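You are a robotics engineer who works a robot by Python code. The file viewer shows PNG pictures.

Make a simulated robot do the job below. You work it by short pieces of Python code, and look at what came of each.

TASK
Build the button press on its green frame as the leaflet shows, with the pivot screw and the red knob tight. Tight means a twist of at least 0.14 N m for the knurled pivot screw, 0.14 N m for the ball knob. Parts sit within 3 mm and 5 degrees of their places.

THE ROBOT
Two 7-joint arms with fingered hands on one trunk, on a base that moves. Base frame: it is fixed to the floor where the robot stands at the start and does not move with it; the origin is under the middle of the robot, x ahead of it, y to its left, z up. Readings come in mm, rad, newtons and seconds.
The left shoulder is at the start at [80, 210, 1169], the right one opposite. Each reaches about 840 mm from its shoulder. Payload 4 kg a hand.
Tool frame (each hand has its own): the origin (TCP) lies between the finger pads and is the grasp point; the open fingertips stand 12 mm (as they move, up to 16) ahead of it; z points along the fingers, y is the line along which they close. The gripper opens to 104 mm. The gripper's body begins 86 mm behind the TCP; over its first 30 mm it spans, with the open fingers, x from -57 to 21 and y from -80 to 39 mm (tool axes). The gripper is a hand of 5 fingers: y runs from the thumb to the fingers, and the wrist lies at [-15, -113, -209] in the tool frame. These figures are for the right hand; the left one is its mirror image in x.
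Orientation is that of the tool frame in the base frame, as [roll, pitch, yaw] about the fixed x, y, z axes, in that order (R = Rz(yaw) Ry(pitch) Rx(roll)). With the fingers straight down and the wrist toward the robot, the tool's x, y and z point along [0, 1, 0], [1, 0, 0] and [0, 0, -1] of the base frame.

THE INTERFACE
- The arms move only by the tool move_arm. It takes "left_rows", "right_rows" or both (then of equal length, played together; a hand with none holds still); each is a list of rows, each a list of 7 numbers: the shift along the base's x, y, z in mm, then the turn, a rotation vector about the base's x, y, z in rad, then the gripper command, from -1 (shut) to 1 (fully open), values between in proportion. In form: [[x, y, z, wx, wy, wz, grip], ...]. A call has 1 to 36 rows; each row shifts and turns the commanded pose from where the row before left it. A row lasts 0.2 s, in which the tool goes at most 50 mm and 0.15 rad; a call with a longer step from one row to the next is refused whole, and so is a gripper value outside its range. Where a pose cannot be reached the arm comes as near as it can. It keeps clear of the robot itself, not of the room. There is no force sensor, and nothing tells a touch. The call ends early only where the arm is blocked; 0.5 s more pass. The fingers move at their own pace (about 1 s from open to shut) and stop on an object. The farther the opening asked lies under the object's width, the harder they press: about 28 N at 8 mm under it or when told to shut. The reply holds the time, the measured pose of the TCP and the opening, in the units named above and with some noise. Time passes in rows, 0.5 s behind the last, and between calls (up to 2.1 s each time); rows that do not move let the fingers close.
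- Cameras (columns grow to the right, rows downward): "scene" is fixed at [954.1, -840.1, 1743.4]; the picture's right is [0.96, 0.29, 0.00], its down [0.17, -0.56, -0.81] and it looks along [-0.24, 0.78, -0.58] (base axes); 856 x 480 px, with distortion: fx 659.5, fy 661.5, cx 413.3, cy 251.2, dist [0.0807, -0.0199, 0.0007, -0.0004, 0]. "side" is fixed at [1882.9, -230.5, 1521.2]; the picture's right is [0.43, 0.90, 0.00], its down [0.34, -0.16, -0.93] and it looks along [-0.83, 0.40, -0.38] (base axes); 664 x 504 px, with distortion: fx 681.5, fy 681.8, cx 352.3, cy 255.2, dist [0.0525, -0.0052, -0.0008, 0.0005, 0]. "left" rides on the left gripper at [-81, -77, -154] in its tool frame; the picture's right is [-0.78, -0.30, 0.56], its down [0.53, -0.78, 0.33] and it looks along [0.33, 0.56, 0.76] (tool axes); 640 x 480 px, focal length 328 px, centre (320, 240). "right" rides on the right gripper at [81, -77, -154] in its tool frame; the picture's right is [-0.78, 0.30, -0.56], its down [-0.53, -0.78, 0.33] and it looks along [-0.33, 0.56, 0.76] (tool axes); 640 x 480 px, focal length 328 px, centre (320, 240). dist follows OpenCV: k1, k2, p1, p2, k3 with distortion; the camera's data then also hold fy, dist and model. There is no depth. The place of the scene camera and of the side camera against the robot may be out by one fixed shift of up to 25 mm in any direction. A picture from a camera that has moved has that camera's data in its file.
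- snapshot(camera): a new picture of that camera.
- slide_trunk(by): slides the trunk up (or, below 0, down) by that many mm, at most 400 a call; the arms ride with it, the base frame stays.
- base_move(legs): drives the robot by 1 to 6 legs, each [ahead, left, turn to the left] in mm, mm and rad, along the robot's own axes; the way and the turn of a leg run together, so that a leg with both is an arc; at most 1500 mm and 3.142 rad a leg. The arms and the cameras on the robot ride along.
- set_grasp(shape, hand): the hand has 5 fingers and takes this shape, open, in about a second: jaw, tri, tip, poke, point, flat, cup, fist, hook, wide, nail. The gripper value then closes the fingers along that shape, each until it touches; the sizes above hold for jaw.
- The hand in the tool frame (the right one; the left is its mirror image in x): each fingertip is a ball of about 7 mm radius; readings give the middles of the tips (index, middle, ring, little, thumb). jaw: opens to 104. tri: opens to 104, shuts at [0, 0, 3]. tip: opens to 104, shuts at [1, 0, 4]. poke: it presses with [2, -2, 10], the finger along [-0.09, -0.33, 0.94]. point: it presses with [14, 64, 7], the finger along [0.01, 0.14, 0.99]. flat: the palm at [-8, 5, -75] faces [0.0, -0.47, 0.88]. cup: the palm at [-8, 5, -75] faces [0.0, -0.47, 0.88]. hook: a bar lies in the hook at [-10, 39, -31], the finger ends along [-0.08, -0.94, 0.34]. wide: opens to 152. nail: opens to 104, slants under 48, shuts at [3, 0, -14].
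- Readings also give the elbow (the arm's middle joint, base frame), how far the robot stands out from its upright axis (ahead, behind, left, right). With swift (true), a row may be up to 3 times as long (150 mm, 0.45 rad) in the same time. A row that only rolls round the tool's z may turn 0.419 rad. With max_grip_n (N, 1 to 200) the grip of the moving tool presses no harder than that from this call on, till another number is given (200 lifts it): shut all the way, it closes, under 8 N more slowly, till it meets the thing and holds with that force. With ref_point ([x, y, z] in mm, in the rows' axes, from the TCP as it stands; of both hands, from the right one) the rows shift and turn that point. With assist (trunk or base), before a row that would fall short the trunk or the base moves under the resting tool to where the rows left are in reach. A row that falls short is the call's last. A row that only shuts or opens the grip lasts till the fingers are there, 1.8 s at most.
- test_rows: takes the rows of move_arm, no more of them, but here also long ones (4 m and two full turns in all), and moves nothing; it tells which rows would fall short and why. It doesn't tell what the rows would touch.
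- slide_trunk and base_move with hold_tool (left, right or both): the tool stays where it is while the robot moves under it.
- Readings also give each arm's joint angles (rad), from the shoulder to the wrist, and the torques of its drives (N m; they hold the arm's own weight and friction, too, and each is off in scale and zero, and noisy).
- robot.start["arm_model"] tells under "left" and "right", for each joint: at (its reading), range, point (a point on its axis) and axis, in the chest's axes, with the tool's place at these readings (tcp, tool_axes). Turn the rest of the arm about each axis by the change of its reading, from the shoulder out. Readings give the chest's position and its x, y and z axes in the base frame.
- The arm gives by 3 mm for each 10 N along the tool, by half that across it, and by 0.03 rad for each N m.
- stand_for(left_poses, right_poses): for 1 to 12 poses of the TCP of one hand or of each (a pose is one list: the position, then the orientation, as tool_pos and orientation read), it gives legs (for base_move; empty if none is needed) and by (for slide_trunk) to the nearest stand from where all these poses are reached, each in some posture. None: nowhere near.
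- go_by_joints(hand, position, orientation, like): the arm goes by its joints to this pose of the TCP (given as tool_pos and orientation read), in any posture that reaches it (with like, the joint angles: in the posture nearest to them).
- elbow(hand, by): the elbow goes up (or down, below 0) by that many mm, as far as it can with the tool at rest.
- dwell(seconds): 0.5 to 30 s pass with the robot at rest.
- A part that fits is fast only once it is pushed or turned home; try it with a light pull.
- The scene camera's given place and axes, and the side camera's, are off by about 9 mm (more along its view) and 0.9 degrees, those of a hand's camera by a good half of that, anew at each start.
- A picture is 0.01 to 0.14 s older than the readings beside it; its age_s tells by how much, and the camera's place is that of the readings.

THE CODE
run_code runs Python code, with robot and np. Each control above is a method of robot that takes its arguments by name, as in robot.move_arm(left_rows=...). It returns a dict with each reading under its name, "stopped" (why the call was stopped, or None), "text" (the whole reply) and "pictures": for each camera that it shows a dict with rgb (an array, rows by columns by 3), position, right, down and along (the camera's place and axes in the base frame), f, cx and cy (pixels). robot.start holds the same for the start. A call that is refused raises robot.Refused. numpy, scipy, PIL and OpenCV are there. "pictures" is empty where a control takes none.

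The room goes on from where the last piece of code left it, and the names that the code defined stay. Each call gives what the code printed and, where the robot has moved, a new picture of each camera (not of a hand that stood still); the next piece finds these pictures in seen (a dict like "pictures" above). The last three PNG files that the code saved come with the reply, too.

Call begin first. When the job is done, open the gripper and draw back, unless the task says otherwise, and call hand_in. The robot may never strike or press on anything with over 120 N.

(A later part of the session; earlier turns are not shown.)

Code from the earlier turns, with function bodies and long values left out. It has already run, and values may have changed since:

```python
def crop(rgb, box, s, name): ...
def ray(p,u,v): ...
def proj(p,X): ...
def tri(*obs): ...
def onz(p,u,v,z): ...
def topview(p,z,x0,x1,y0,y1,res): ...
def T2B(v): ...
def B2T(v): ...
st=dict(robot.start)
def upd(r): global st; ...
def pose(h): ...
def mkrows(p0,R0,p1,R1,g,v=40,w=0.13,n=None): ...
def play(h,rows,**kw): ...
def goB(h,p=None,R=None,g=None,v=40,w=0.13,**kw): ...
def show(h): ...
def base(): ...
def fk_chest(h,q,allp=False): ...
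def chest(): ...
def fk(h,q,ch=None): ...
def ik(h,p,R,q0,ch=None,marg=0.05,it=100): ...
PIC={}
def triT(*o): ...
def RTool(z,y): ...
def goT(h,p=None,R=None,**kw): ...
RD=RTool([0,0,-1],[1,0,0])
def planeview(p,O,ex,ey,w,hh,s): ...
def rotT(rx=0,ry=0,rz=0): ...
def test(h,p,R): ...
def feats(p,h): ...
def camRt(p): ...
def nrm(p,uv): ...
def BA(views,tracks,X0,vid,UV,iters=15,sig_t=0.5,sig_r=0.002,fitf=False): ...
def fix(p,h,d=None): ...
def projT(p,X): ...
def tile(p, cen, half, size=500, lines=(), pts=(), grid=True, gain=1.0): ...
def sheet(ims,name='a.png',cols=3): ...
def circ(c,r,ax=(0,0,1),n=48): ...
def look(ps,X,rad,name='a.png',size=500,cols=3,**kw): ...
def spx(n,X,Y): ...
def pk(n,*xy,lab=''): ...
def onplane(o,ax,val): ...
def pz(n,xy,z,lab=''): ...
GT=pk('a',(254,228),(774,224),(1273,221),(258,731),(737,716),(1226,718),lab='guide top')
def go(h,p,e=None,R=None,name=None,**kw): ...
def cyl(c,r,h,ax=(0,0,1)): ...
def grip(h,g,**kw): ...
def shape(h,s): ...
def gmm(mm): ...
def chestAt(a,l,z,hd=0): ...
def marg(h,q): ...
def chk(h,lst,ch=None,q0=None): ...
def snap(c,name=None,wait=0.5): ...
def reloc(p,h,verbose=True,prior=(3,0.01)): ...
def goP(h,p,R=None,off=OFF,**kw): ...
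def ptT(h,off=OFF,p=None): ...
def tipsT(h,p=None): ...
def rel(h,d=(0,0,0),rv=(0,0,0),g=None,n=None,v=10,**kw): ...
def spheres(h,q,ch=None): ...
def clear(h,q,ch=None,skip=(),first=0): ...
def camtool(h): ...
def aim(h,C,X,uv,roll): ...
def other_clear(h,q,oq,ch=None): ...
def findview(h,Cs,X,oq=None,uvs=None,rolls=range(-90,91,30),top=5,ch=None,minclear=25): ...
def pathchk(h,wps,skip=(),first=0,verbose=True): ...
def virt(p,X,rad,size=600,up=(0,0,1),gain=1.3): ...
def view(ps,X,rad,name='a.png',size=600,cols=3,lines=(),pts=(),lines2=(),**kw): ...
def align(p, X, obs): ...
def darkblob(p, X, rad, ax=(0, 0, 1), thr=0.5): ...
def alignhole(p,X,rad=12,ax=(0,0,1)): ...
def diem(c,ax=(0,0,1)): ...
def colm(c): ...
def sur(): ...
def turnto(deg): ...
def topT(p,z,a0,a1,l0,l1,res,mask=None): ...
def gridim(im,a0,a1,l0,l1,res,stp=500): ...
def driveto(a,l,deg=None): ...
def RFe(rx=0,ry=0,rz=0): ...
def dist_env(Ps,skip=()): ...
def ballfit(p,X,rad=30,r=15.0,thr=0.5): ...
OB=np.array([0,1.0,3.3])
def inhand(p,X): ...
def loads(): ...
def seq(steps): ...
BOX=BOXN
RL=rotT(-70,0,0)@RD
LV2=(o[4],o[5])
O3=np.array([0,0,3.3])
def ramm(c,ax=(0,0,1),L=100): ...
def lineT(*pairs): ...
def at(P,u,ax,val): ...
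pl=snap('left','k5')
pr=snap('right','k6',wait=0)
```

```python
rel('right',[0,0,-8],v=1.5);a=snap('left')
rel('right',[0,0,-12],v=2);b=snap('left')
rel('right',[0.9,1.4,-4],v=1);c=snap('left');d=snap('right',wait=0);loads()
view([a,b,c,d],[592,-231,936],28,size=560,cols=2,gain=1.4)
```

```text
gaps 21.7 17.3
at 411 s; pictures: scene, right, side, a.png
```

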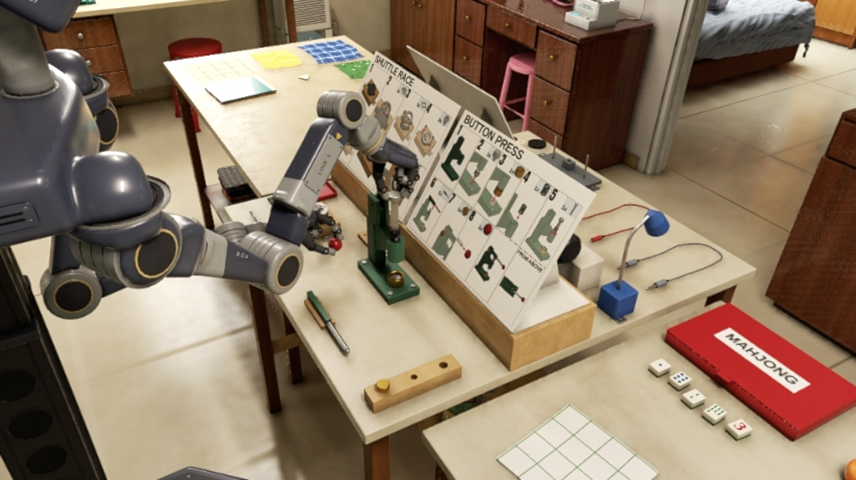

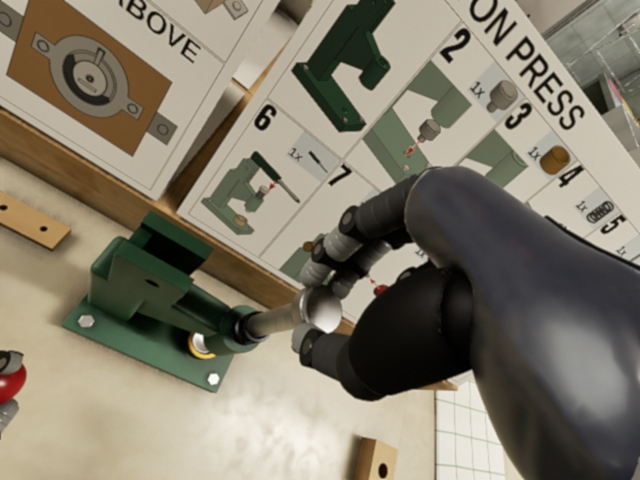

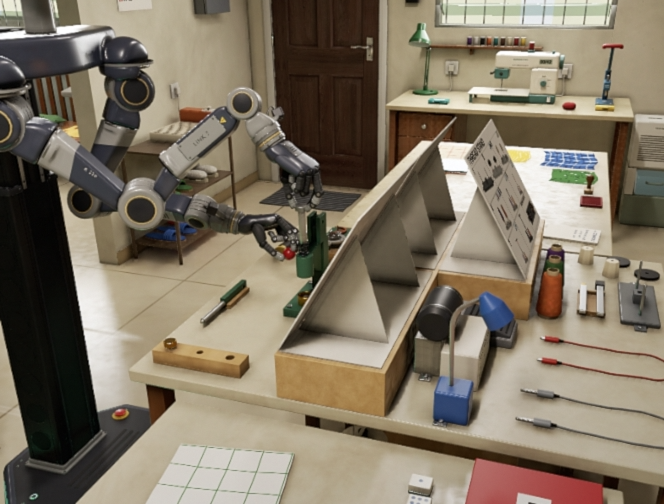

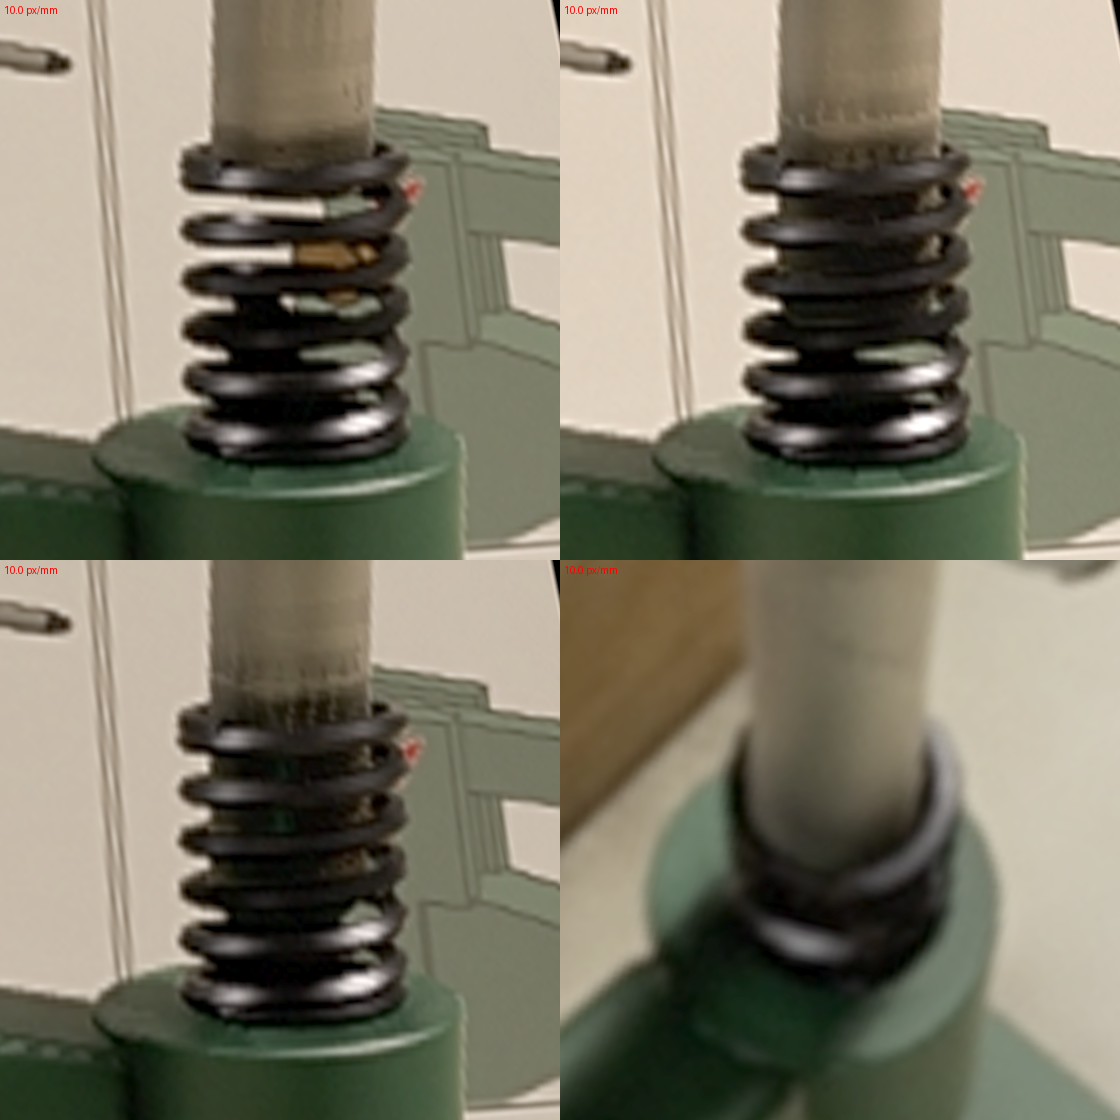

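```python
rel('right',[0.7,0.9,-4],v=1);a=snap('left');a2=snap('right',wait=0);print(ptT('right',O3))
rel('right',[0,0,-6],v=1);b=snap('left');b2=snap('right',wait=0);print(ptT('right',O3));loads()
view([a,b,a2,b2],[592,-231,936],28,size=560,cols=2,gain=1.4)
sheet([tile(q,(300,310),60,500,gain=1.3) for q in (PIC['k6'],b2)],'b.png')
```

```text
[ 593.82863469 -228.14211574 1029.20001543]
[ 593.49976663 -229.68867508 1022.50001543]
gaps 21.7 16.6
at 415 s; pictures: scene, right, side, a.png, b.png
```

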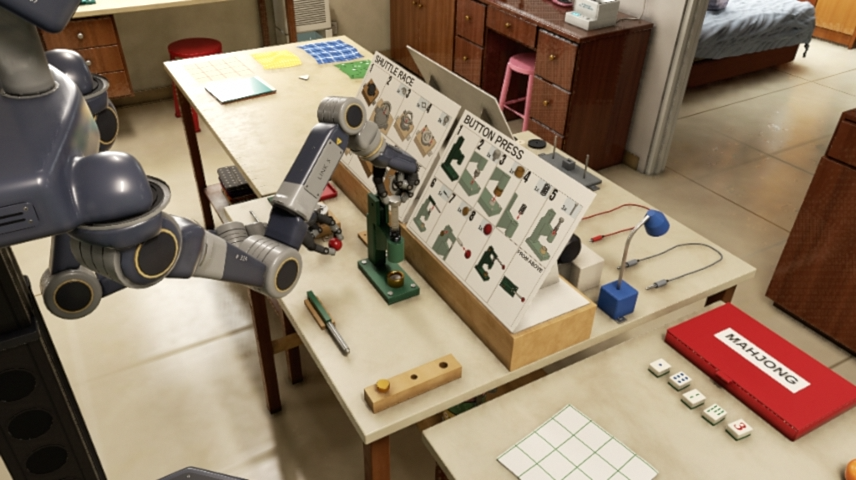

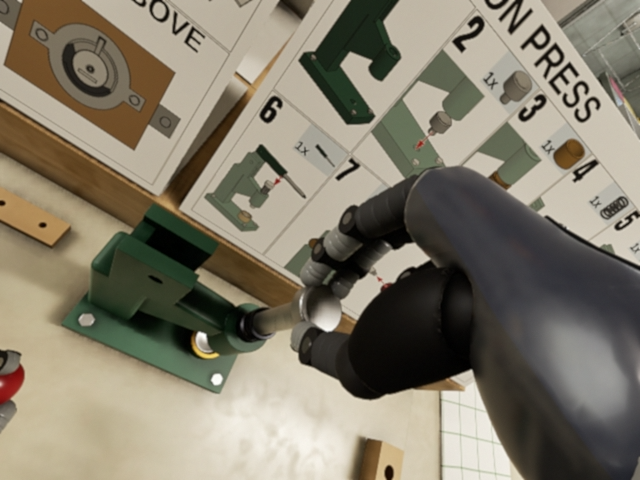

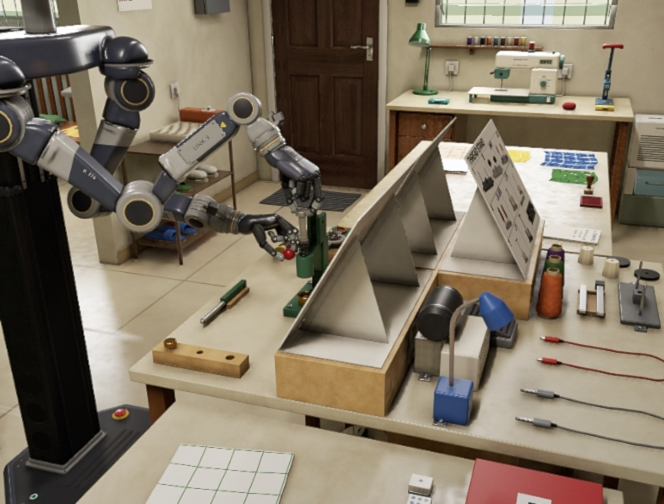

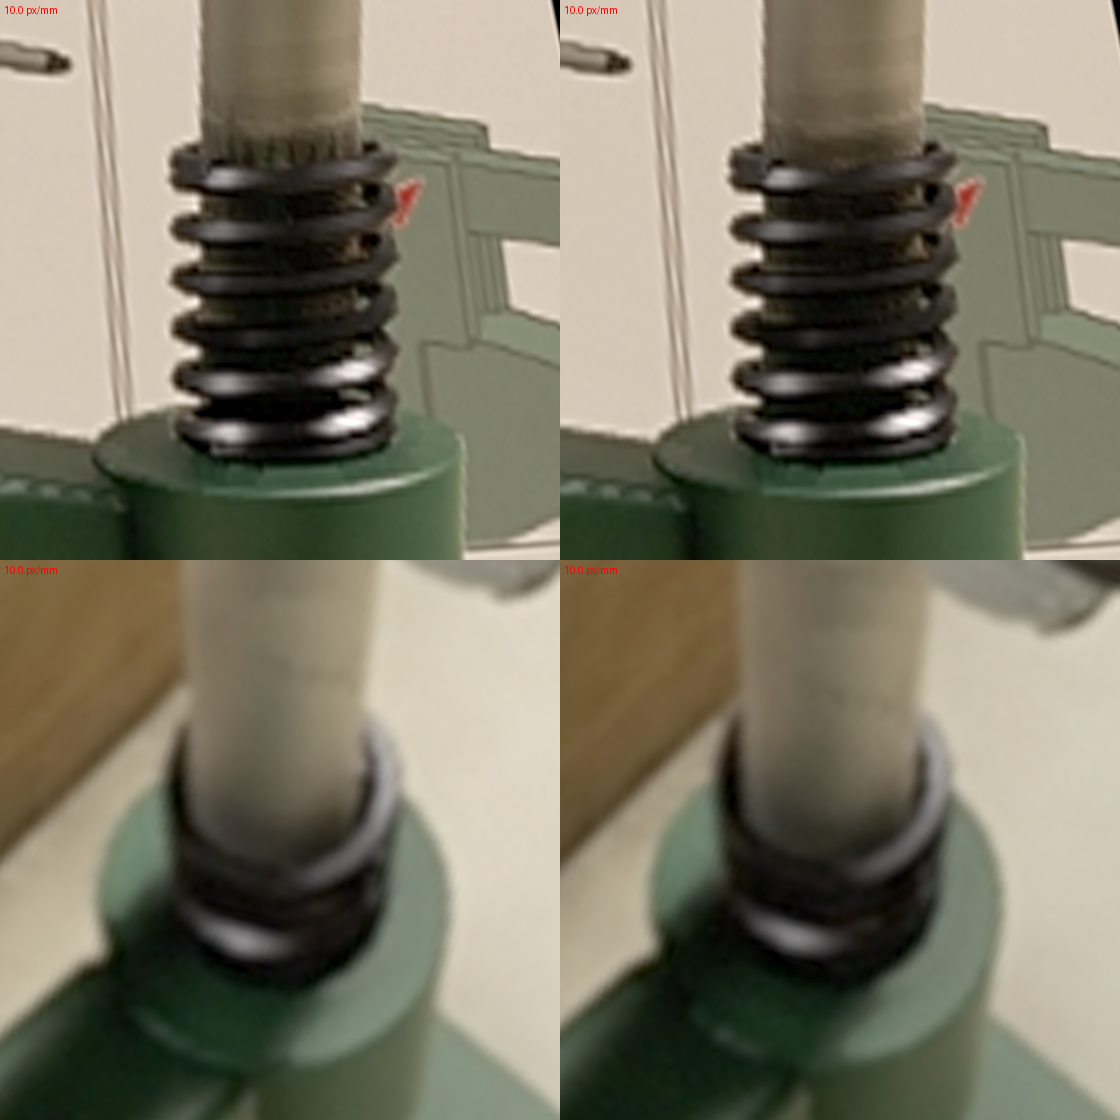

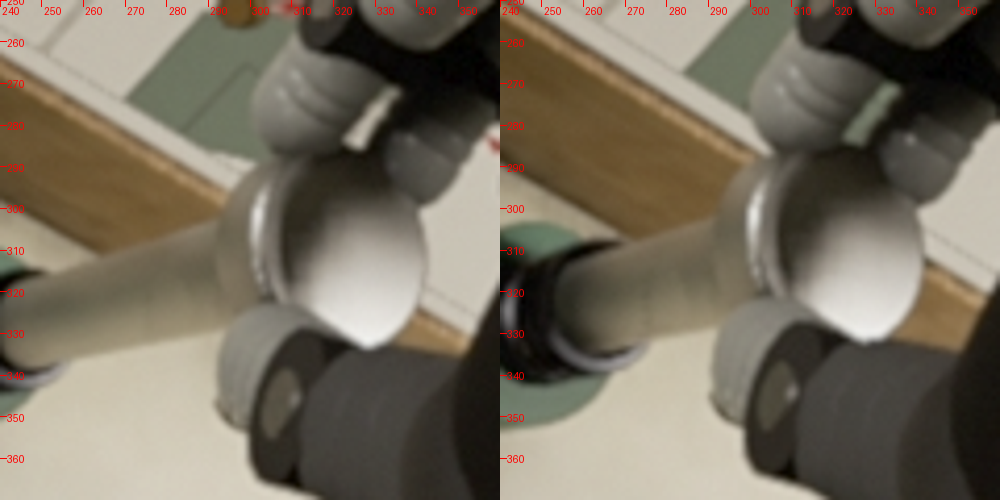

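```python
ims=[]
for dz in (-7,-15,-22):
    rel('right',[0,0,dz],v=2.5);b2=snap('right');print(ptT('right',O3),st['right_finger_gap']);ims.append(tile(b2,(300,310),60,500,gain=1.3))
    if st['right_finger_gap']<13:break
sheet(ims,'b.png')
view([snap('left')],[592,-231,930],75,size=700,gain=1.4)
```

```text
[ 594.2425301  -228.72018385 1015.60002594] 17.0
[ 593.49378014 -230.11279775 1000.40002594] 17.0
[ 591.91639793 -228.43892041  979.70002594] 17.1
at 422 s; pictures: scene, right, side, b.png, a.png
```

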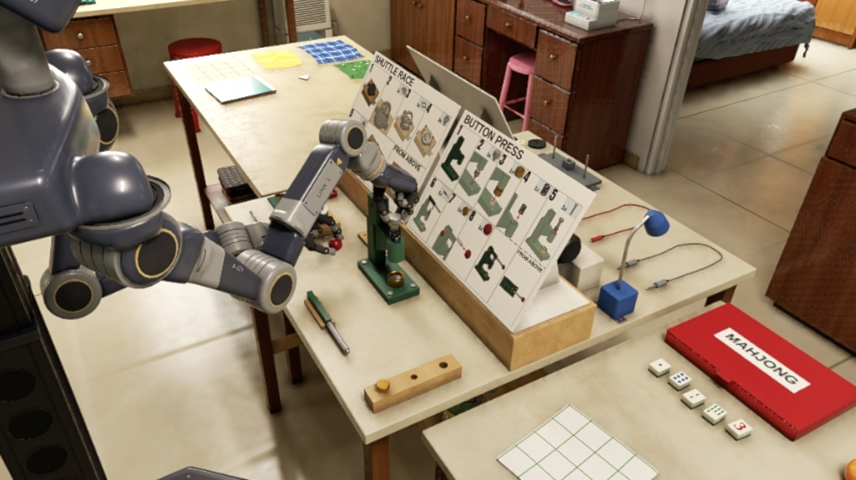

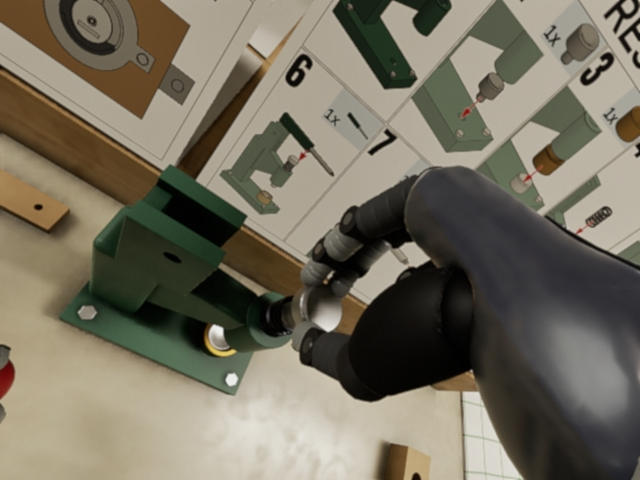

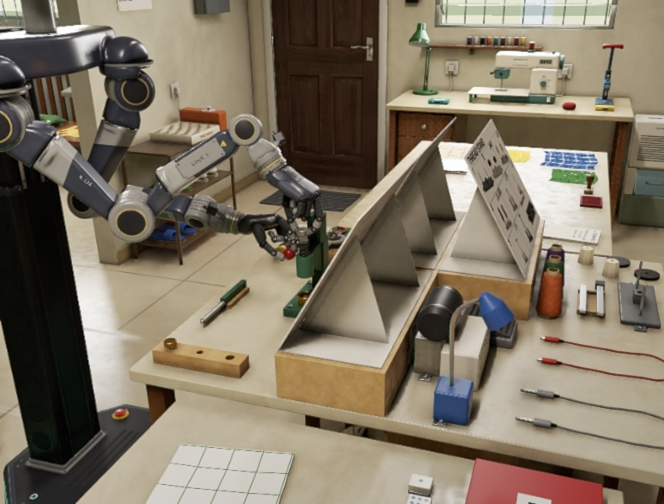

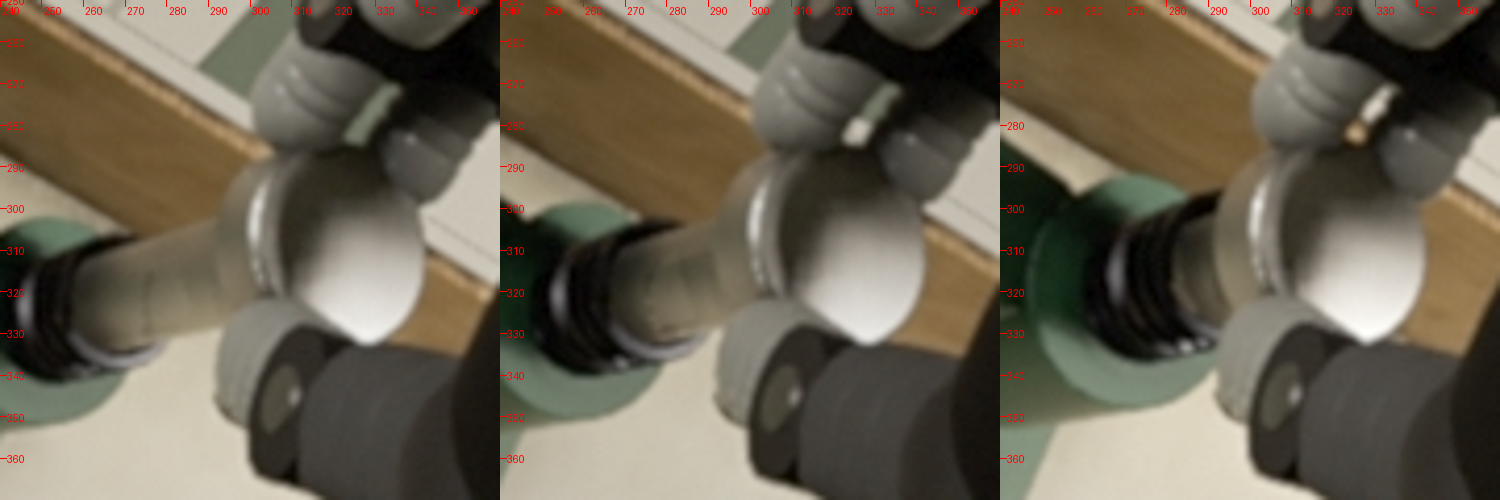

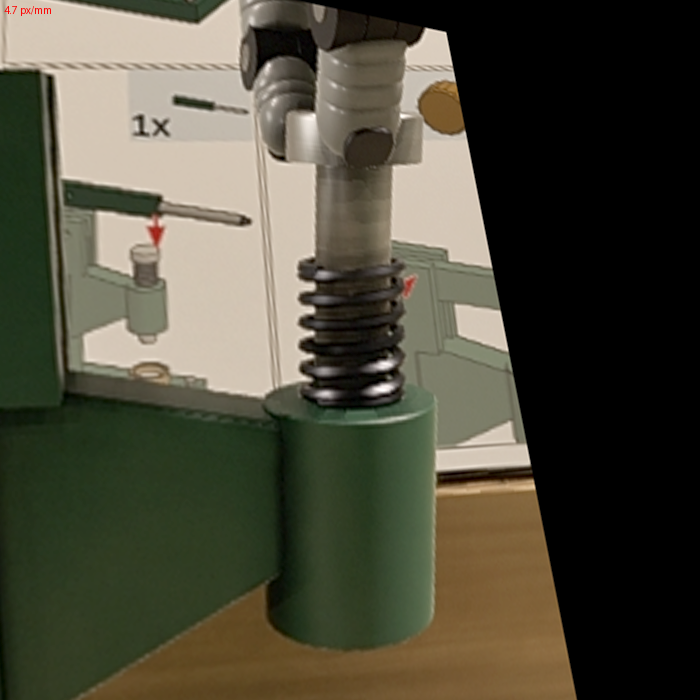

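```python
rel('right',[0,0,-21],v=2.5);a=snap('left');print(ptT('right',O3))
play('right',[[0,0,0,0,0,0,gmm(x)] for x in (18,22,26,30,35,40,46)])
rel('right',[0,0,30],v=8);rel('right',[-20,-70,10],v=20);b=snap('left','m1');c=snap('right','m2',wait=0)
view([a,b,c],[592,-231,910],65,size=520,gain=1.4)
```

```text
[ 593.94969788 -229.26737523  960.2000942 ]
at 430 s; pictures: scene, right, side, a.png
```

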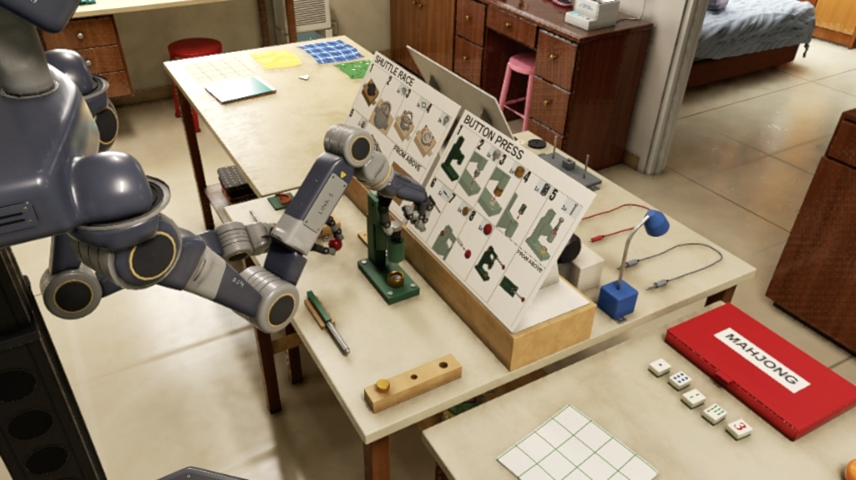

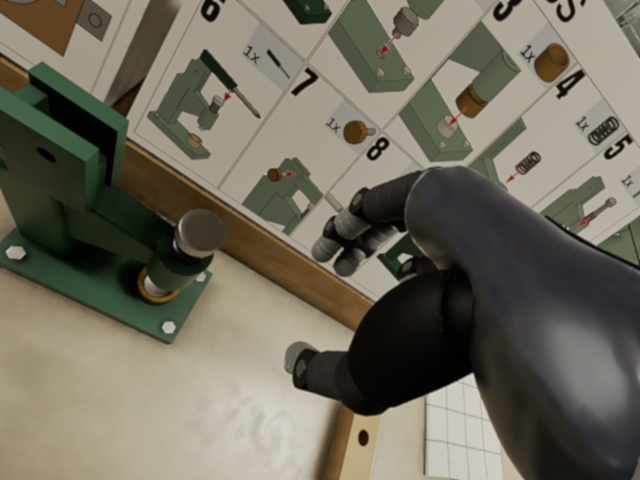

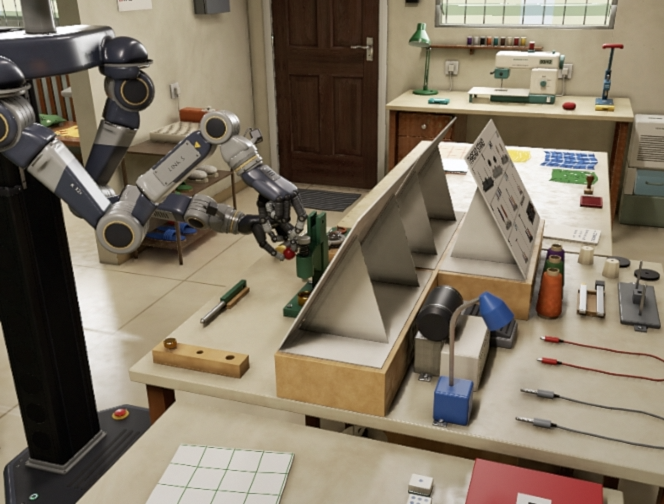

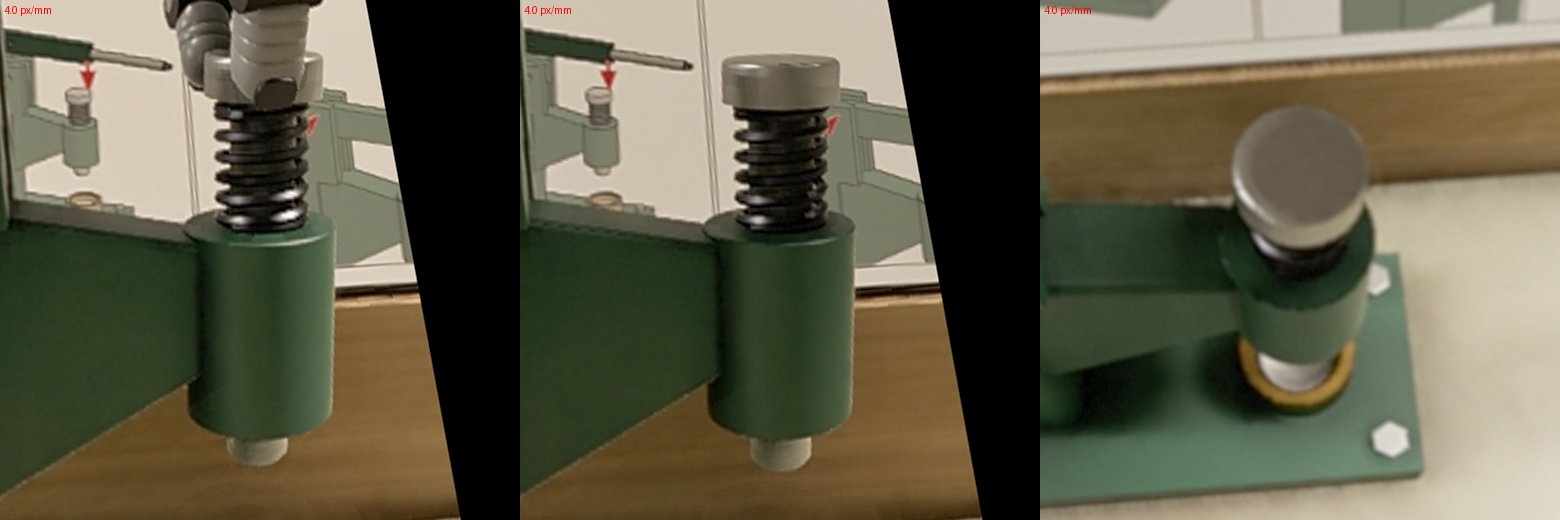

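```python
BOX['spr']=([578,-244,920],[606,-216,963]);del BOX['ram']
w=[([500,-400,1000],RD)];pathchk('right',w);goT('right',*w[0],v=25)
pL=np.array([470,-200,1000.])
w=[([470,-110,940],LV2[1]),(pL,RL)];c=pathchk('left',w)
qL=chk('left',[(pL,RL)]);ax=B2T(RL[:,2]);bc=pL+3*ax
Cs=[tuple(int(x) for x in (bc+170*d/np.linalg.norm(d)).round()) for d in (np.array([-0.3,-1,0.0]),np.array([-0.3,-1,-0.15]),np.array([0,-1,-0.2]),np.array([0,-1,0.1]))]
VW=findview('right',Cs,bc,qL,uvs=[(470,200),(540,300),(560,150),(540,400)],rolls=range(-60,120,30),minclear=30,top=8)
```

```text
path [ 500 -400 1000] clear (67.5, 'spr') other 142 ik 0.0 [-0.27  0.57  0.12  1.88 -0.16 -1.8   0.06]
path [ 470 -110  940] clear (59.1, 'col') other 137 ik 0.0 [ 0.62 -0.41 -0.73  2.03 -0.74 -0.45  1.04]
path [ 470. -200. 1000.] clear (59.1, 'col') other 138 ik 0.0 [ 0.34  0.13 -0.18  1.81  1.12 -1.21  0.32]
[ 470. -200. 1000.] e 0.0 q [ 0.18  0.13 -0.01  1.81  1.11 -1.23  0.31] marg 0.76 elbow [ 88. -45. 930.] wrist [ 357.    2. 1057.]
94 (470, -372, 1016) (100, 300) 90 tcp [ 469. -234.  902.] q [-0.6   0.21  0.68  1.43  1.04 -1.26  0.53] clear 53.8 arm other 72
89 (421, -366, 999) (170, 200) 60 tcp [ 455. -215.  909.] q [-0.55  0.12  0.53  1.34  1.47 -1.08 -0.01] clear 48.1 block other 68
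89 (470, -372, 1016) (80, 150) -60 tcp [ 585. -238. 1045.] q [-0.07  0.67  0.15  1.03  1.64 -1.39 -1.85] clear 52.7 spr other 84
89 (421, -366, 999) (80, 150) -60 tcp [ 569. -274. 1041.] q [-0.07  0.38  0.15  1.36  1.74 -1.1  -1.88] clear 64.0 spr other 91
88 (470, -372, 1016) (80, 150) 60 tcp [ 449. -254.  883.] q [-0.38  0.38  0.59  1.24  0.94 -1.59  0.08] clear 54.4 table other 105
87 (470, -372, 1016) (170, 200) 90 tcp [ 415. -225.  929.] q [-0.44  0.24  0.54  1.38  1.19 -1.56  0.61] clear 53.9 lever other 61
87 (422, -364, 975) (80, 150) -60 tcp [ 568. -279. 1035.] q [-0.1   0.36  0.19  1.26  1.94 -1.15 -2.04] clear 59.2 spr other 92
87 (421, -366, 999) (100, 300) -30 tcp [ 547. -249. 1048.] q [-0.17  0.46  0.26  1.11  1.96 -1.32 -1.75] clear 59.4 spr other 61
at 432 s; pictures: scene, right, side
```

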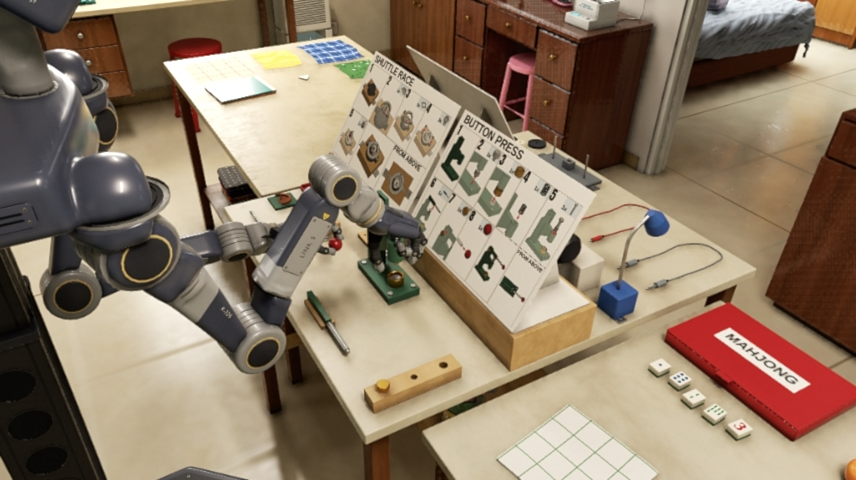

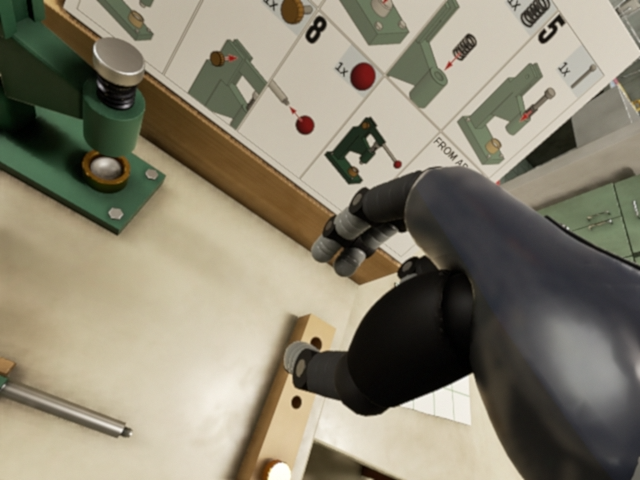

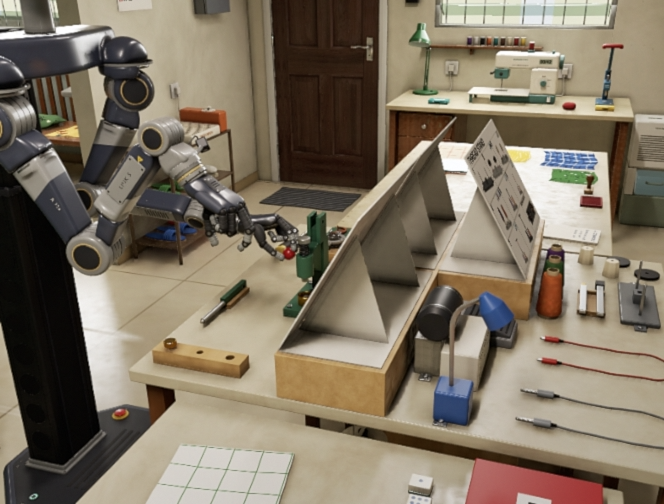

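```python
RL=rotT(-80,0,0)@RD
for p,R in [w[0],(pL,RL)]:goT('left',p,R,v=20,w=0.08)
o=VW[4];w2=[([450,-340,930],o[5]),(o[4],o[5])];c=pathchk('right',w2)
if min(x[0] for x in c)>20 and min(x[1] for x in c)>40:
    for p,R in w2:goT('right',p,R,v=25)
p=snap('right','n1');pl=snap('left','n1l',wait=0);show('left')
bc=ptT('left',np.array([0.5,0,2.5]));ax=B2T(pose('left')[1][:,2])
view([p],bc,28,size=700,gain=1.3,pts=[bc,bc+ax*14.5])
```

```text
path [ 450 -340  930] clear (88.8, 'block') other 131 ik 0.0 [-0.2   0.47  0.68  1.31  0.87 -1.89  0.08]
path [ 449. -254.  883.] clear (54.4, 'table') other 107 ik 0.0 [-0.42  0.39  0.65  1.24  0.91 -1.61  0.07]
left T pos [ 470.5 -198.7  999.3] z [ 0.007 -0.984 -0.178] y [1.    0.007 0.002] gap 22.0 q [0.319, 0.084, -0.127, 1.742, 1.309, -1.162, 0.236]
at 442 s; pictures: scene, right, left, side, a.png
```

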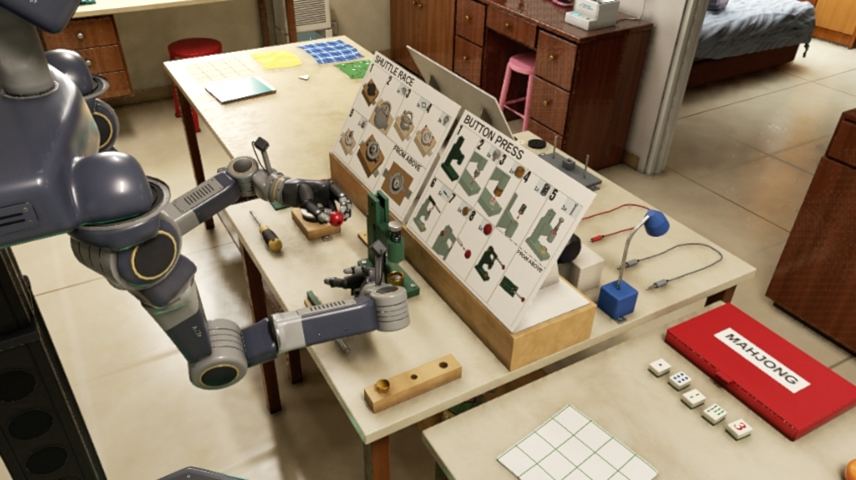

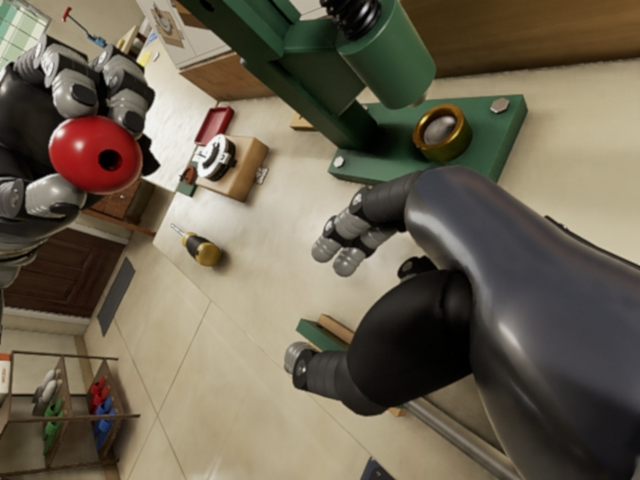

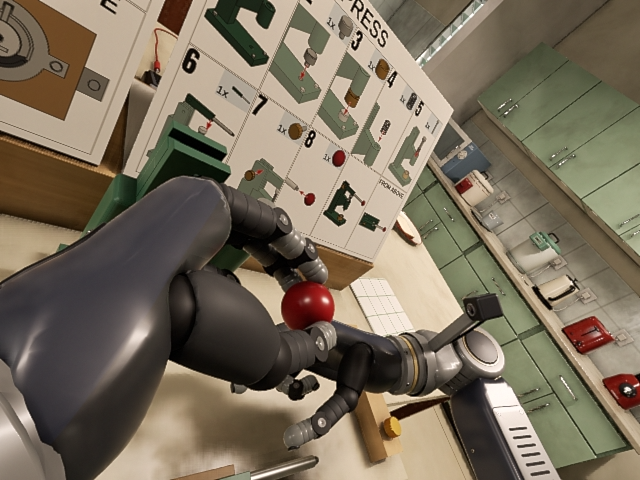

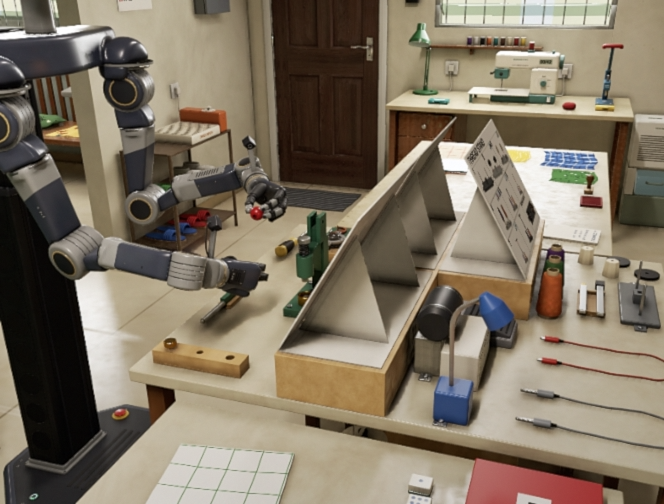

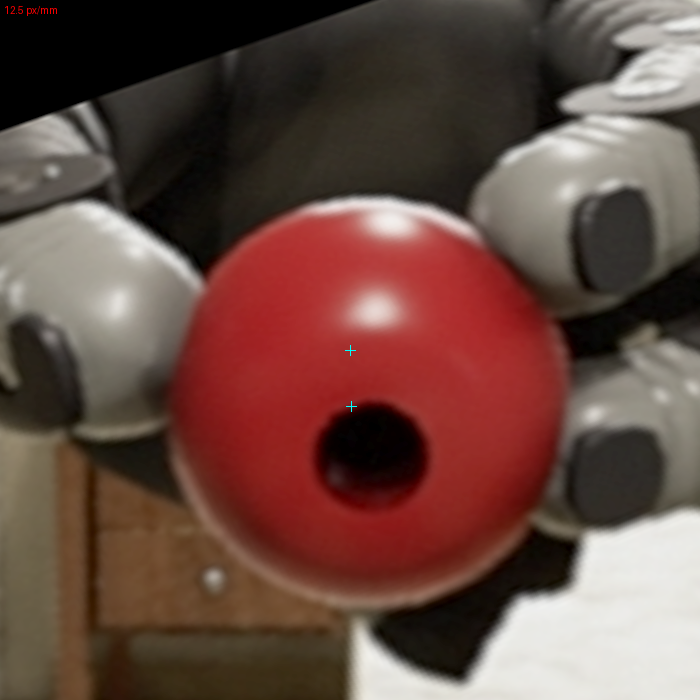

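```python
w2=[([450,-400,930],o[5]),([430,-620,1000],rotT(0,-15,0)@RD)];c=pathchk('right',w2)
for p,R in w2:goT('right',p,R,v=30)
RB=rotT(0,0,-35)@RD
w=[([470,-300,980],rotT(-30,0,-15)@RD),([530,-410,900],RB),([530,-410,815],RB)];c=pathchk('left',w)
chk('left',[([530,-410,799],RB)])
```

```text
path [ 450 -400  930] clear (59.3, 'lever') other 108 ik 0.0 [ 0.04  0.51  0.55  1.23  0.89 -1.99  0.02]
path [ 430 -620 1000] clear (70.0, 'block') other 197 ik 0.0 [ 0.4   0.32  0.35  2.1   0.47 -1.67 -0.53]
path [ 470 -300  980] clear (56.2, 'col') other 226 ik 0.0 [ 0.03  0.51 -0.45  1.77  0.49 -1.44  0.52]
path [ 530 -410  900] clear (56.5, 'spr') other 115 ik 0.0 [-0.3   0.86 -0.68  1.12  0.32 -1.2   0.32]
path [ 530 -410  815] clear (19.0, 'table') other 123 ik 0.0 [-0.32  0.77 -0.7   0.95  0.28 -0.97  0.32]
[ 530 -410  799] e 0.0 q [-0.37  0.74 -0.6   0.91  0.22 -0.93  0.28] marg 0.88 elbow [ 249. -106.  994.] wrist [ 446. -333. 1008.]
at 446 s; pictures: scene, right, side
```

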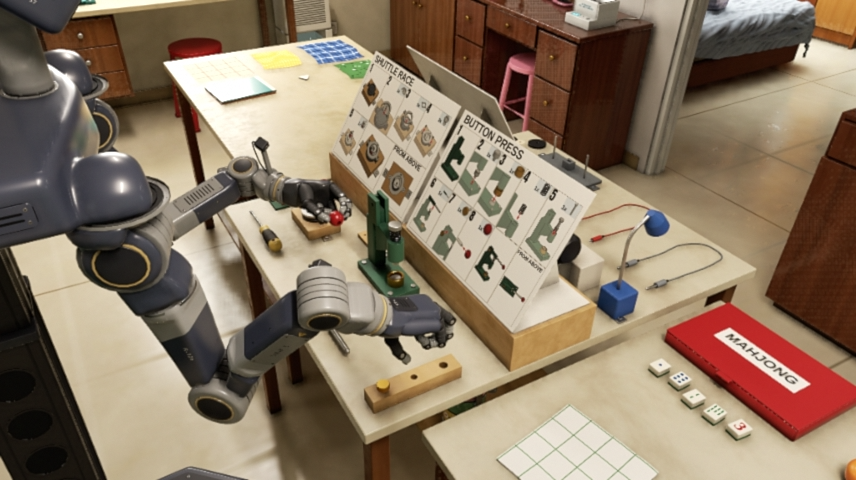

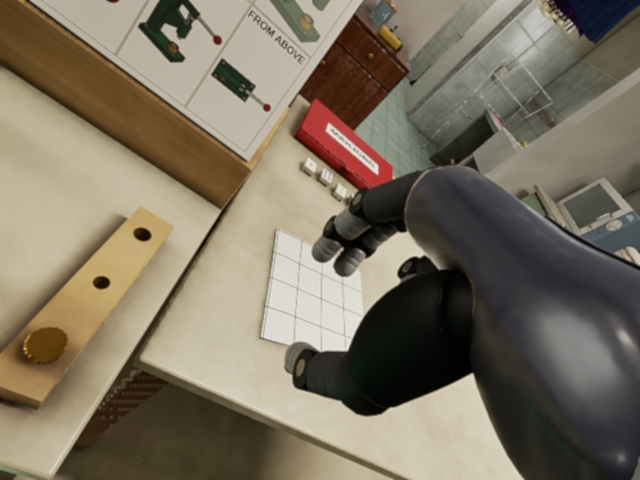

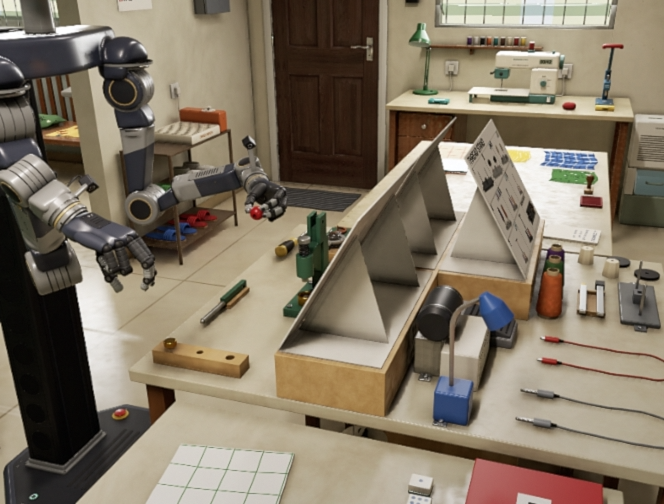

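```python
for p,R in w:goT('left',p,R,v=20,w=0.08)
p=snap('left');o,X=ballfit(p,ptT('left',OB));print(X,inhand(p,X),ptT('left',O3))
rel('left',[0,0,799.5-ptT('left',np.array([0,0,2.3]))[2]],v=4)
p=snap('left','n2');o,X=ballfit(p,ptT('left',OB));print(X,inhand(p,X),ptT('left',O3));loads()
s=snap('side',wait=0);crop(s['rgb'],(190,280,290,360),7,'b.png')
```

```text
[ 530.4 -411.   813.8] [2.1 1.2 2.2] [ 528.16519146 -412.03631433  812.70000584]
[ 529.  -408.4  798.3] [ 0.8 -0.4  2.7] [ 528.88311855 -409.29869115  797.70000584]
gaps 21.4 45.7
at 455 s; pictures: scene, left, side, b.png
```

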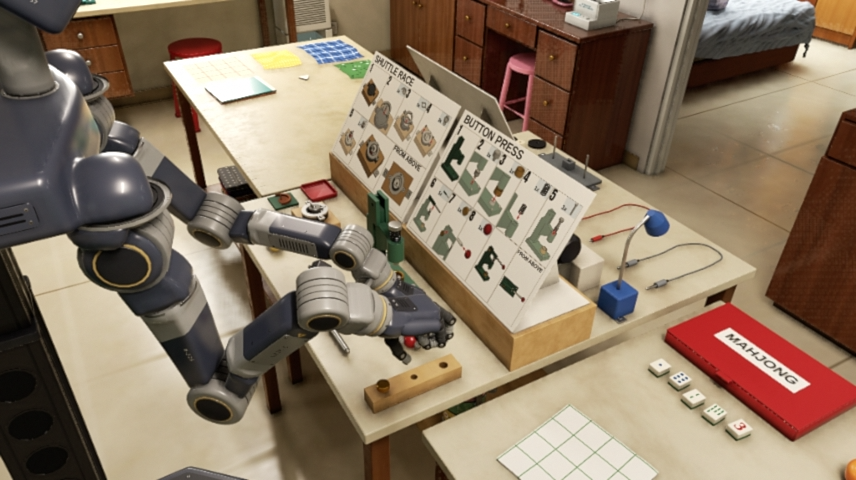

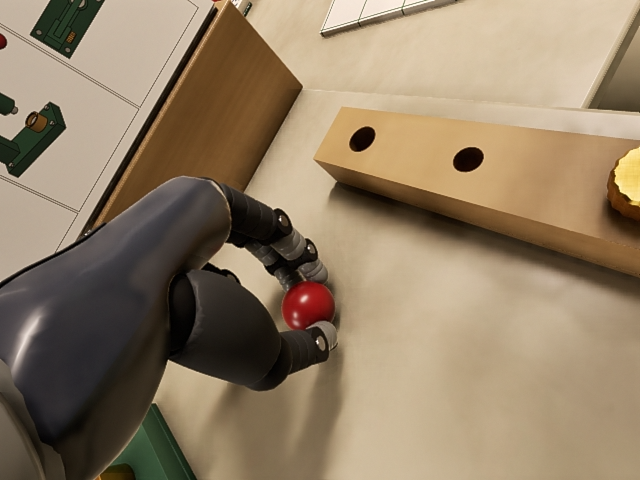

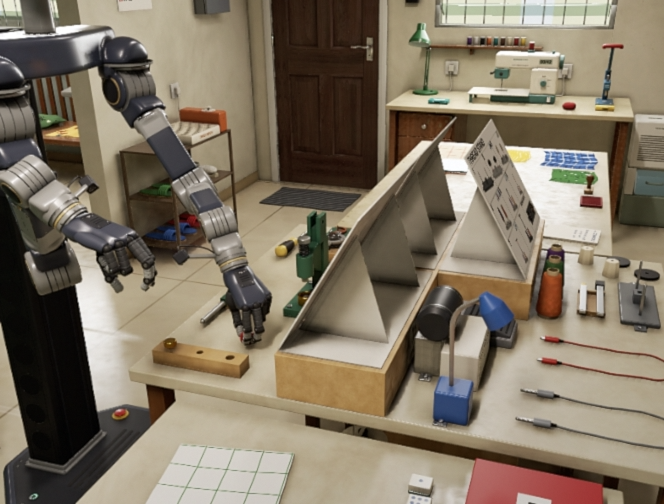

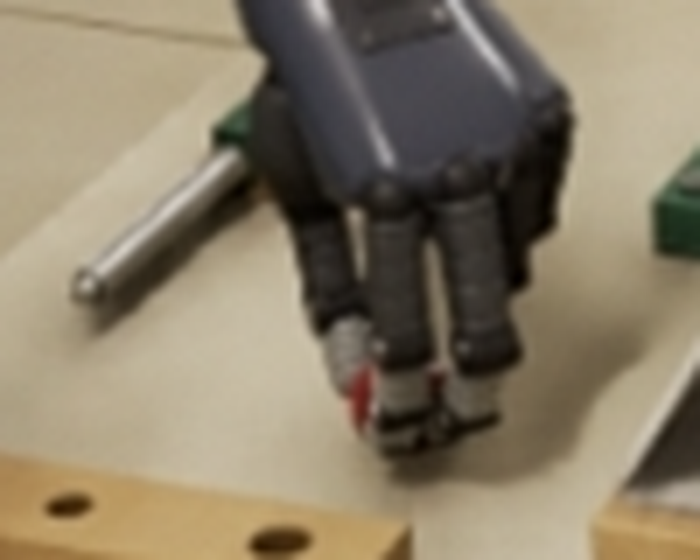

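```python
rel('left',[0,0,-2.7],v=1);a=snap('left');print(ptT('left',O3))
play('left',[[0,0,0,0,0,0,gmm(x)] for x in (18,20,22,24,26,28,30,32,34,37,40,44,48)]);b=snap('left',wait=1.5)
o,X=ballfit(b,ptT('left',OB));print(X)
c=snap('left',wait=2);o,X=ballfit(c,ptT('left',OB));print(X)
sheet([tile(q,(315,305),60,500) for q in (a,b,c)])
```

```text
[ 530.20295518 -410.11602294  796.10000584]
[ 530.1 -408.5  797.9]
[ 530.1 -408.5  797.8]
at 463 s; pictures: scene, left, side, a.png
```

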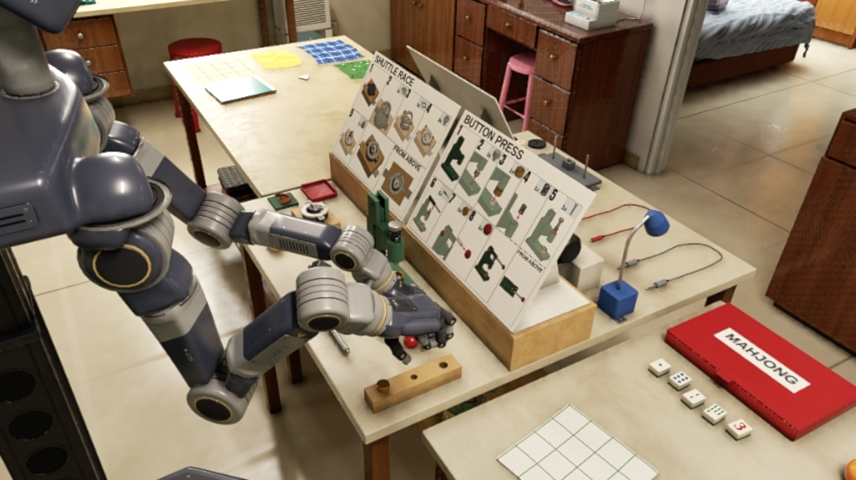

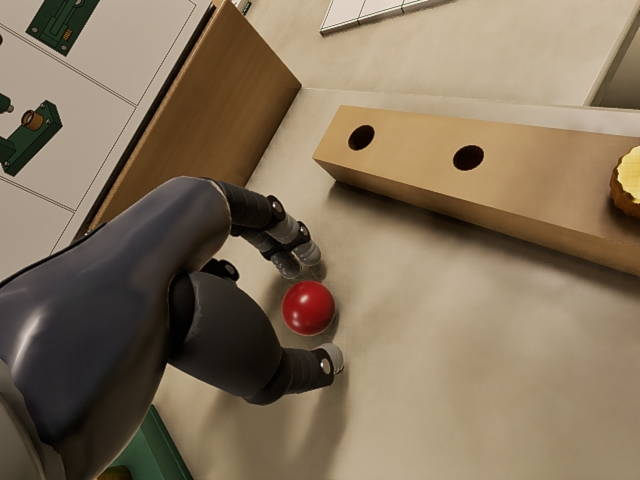

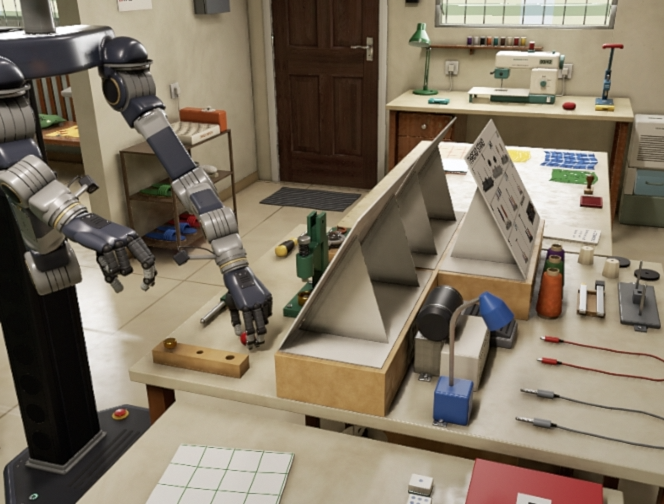

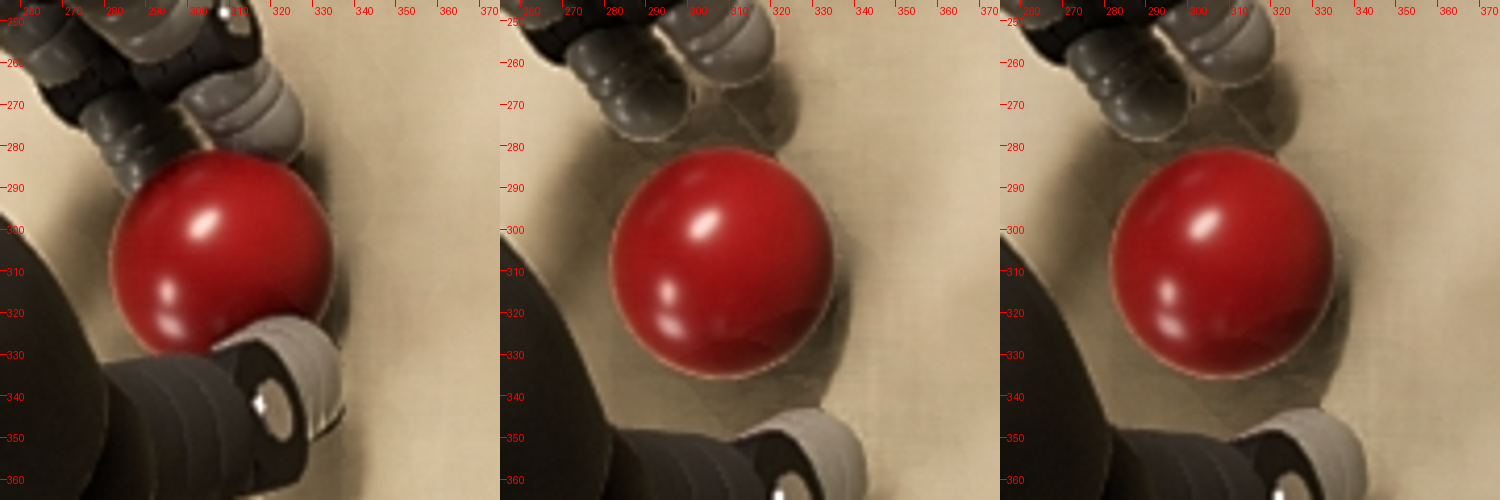

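```python
BALL=np.array([530.1,-408.8,796.8]);BOX['ball']=(list(BALL-16),list(BALL+16))
rel('left',[0,0,25],v=6);rel('left',[0,0,70],v=20)
w=[([470,-250,960],rotT(0,-10,-20)@RD),([430,-130,920],rotT(0,-10,0)@RD)];pathchk('left',w)
for p,R in w:goT('left',p,R,v=30)
snap('left','o1')
goT('left',[420,-170,880],rotT(0,-20,10)@RD,v=30);snap('left','o2')
goT('left',[430,20,960],rotT(0,-15,0)@RD,v=30)
w=[([420,-400,950],RD),([415,-310,900],RD)];pathchk('right',w)
for p,R in w:goT('right',p,R,v=30)
snap('right','o3')
view([PIC['o1'],PIC['o2'],PIC['o3'],PIC['p6r'],PIC['c1'],PIC['p5r']],[407,-262,795],112,size=520,gain=1.5)
```

```text
path [ 470 -250  960] clear (53.4, 'spr') other 120 ik 0.0 [ 0.08  0.42 -0.66  1.92  0.04 -1.45  0.31]
path [ 430 -130  920] clear (77.4, 'spr') other 209 ik 0.0 [ 0.29  0.01 -0.59  2.13 -0.22 -1.34  0.26]
path [ 420 -400  950] clear (125.6, 'block') other 207 ik 0.0 [-0.23  0.22  0.01  2.14 -0.14 -1.73  0.16]
path [ 415 -310  900] clear (82.0, 'lever') other 121 ik 0.0 [-0.42  0.17 -0.14  1.97 -0.31 -1.58  0.48]
at 478 s; pictures: scene, right, left, side, a.png
```

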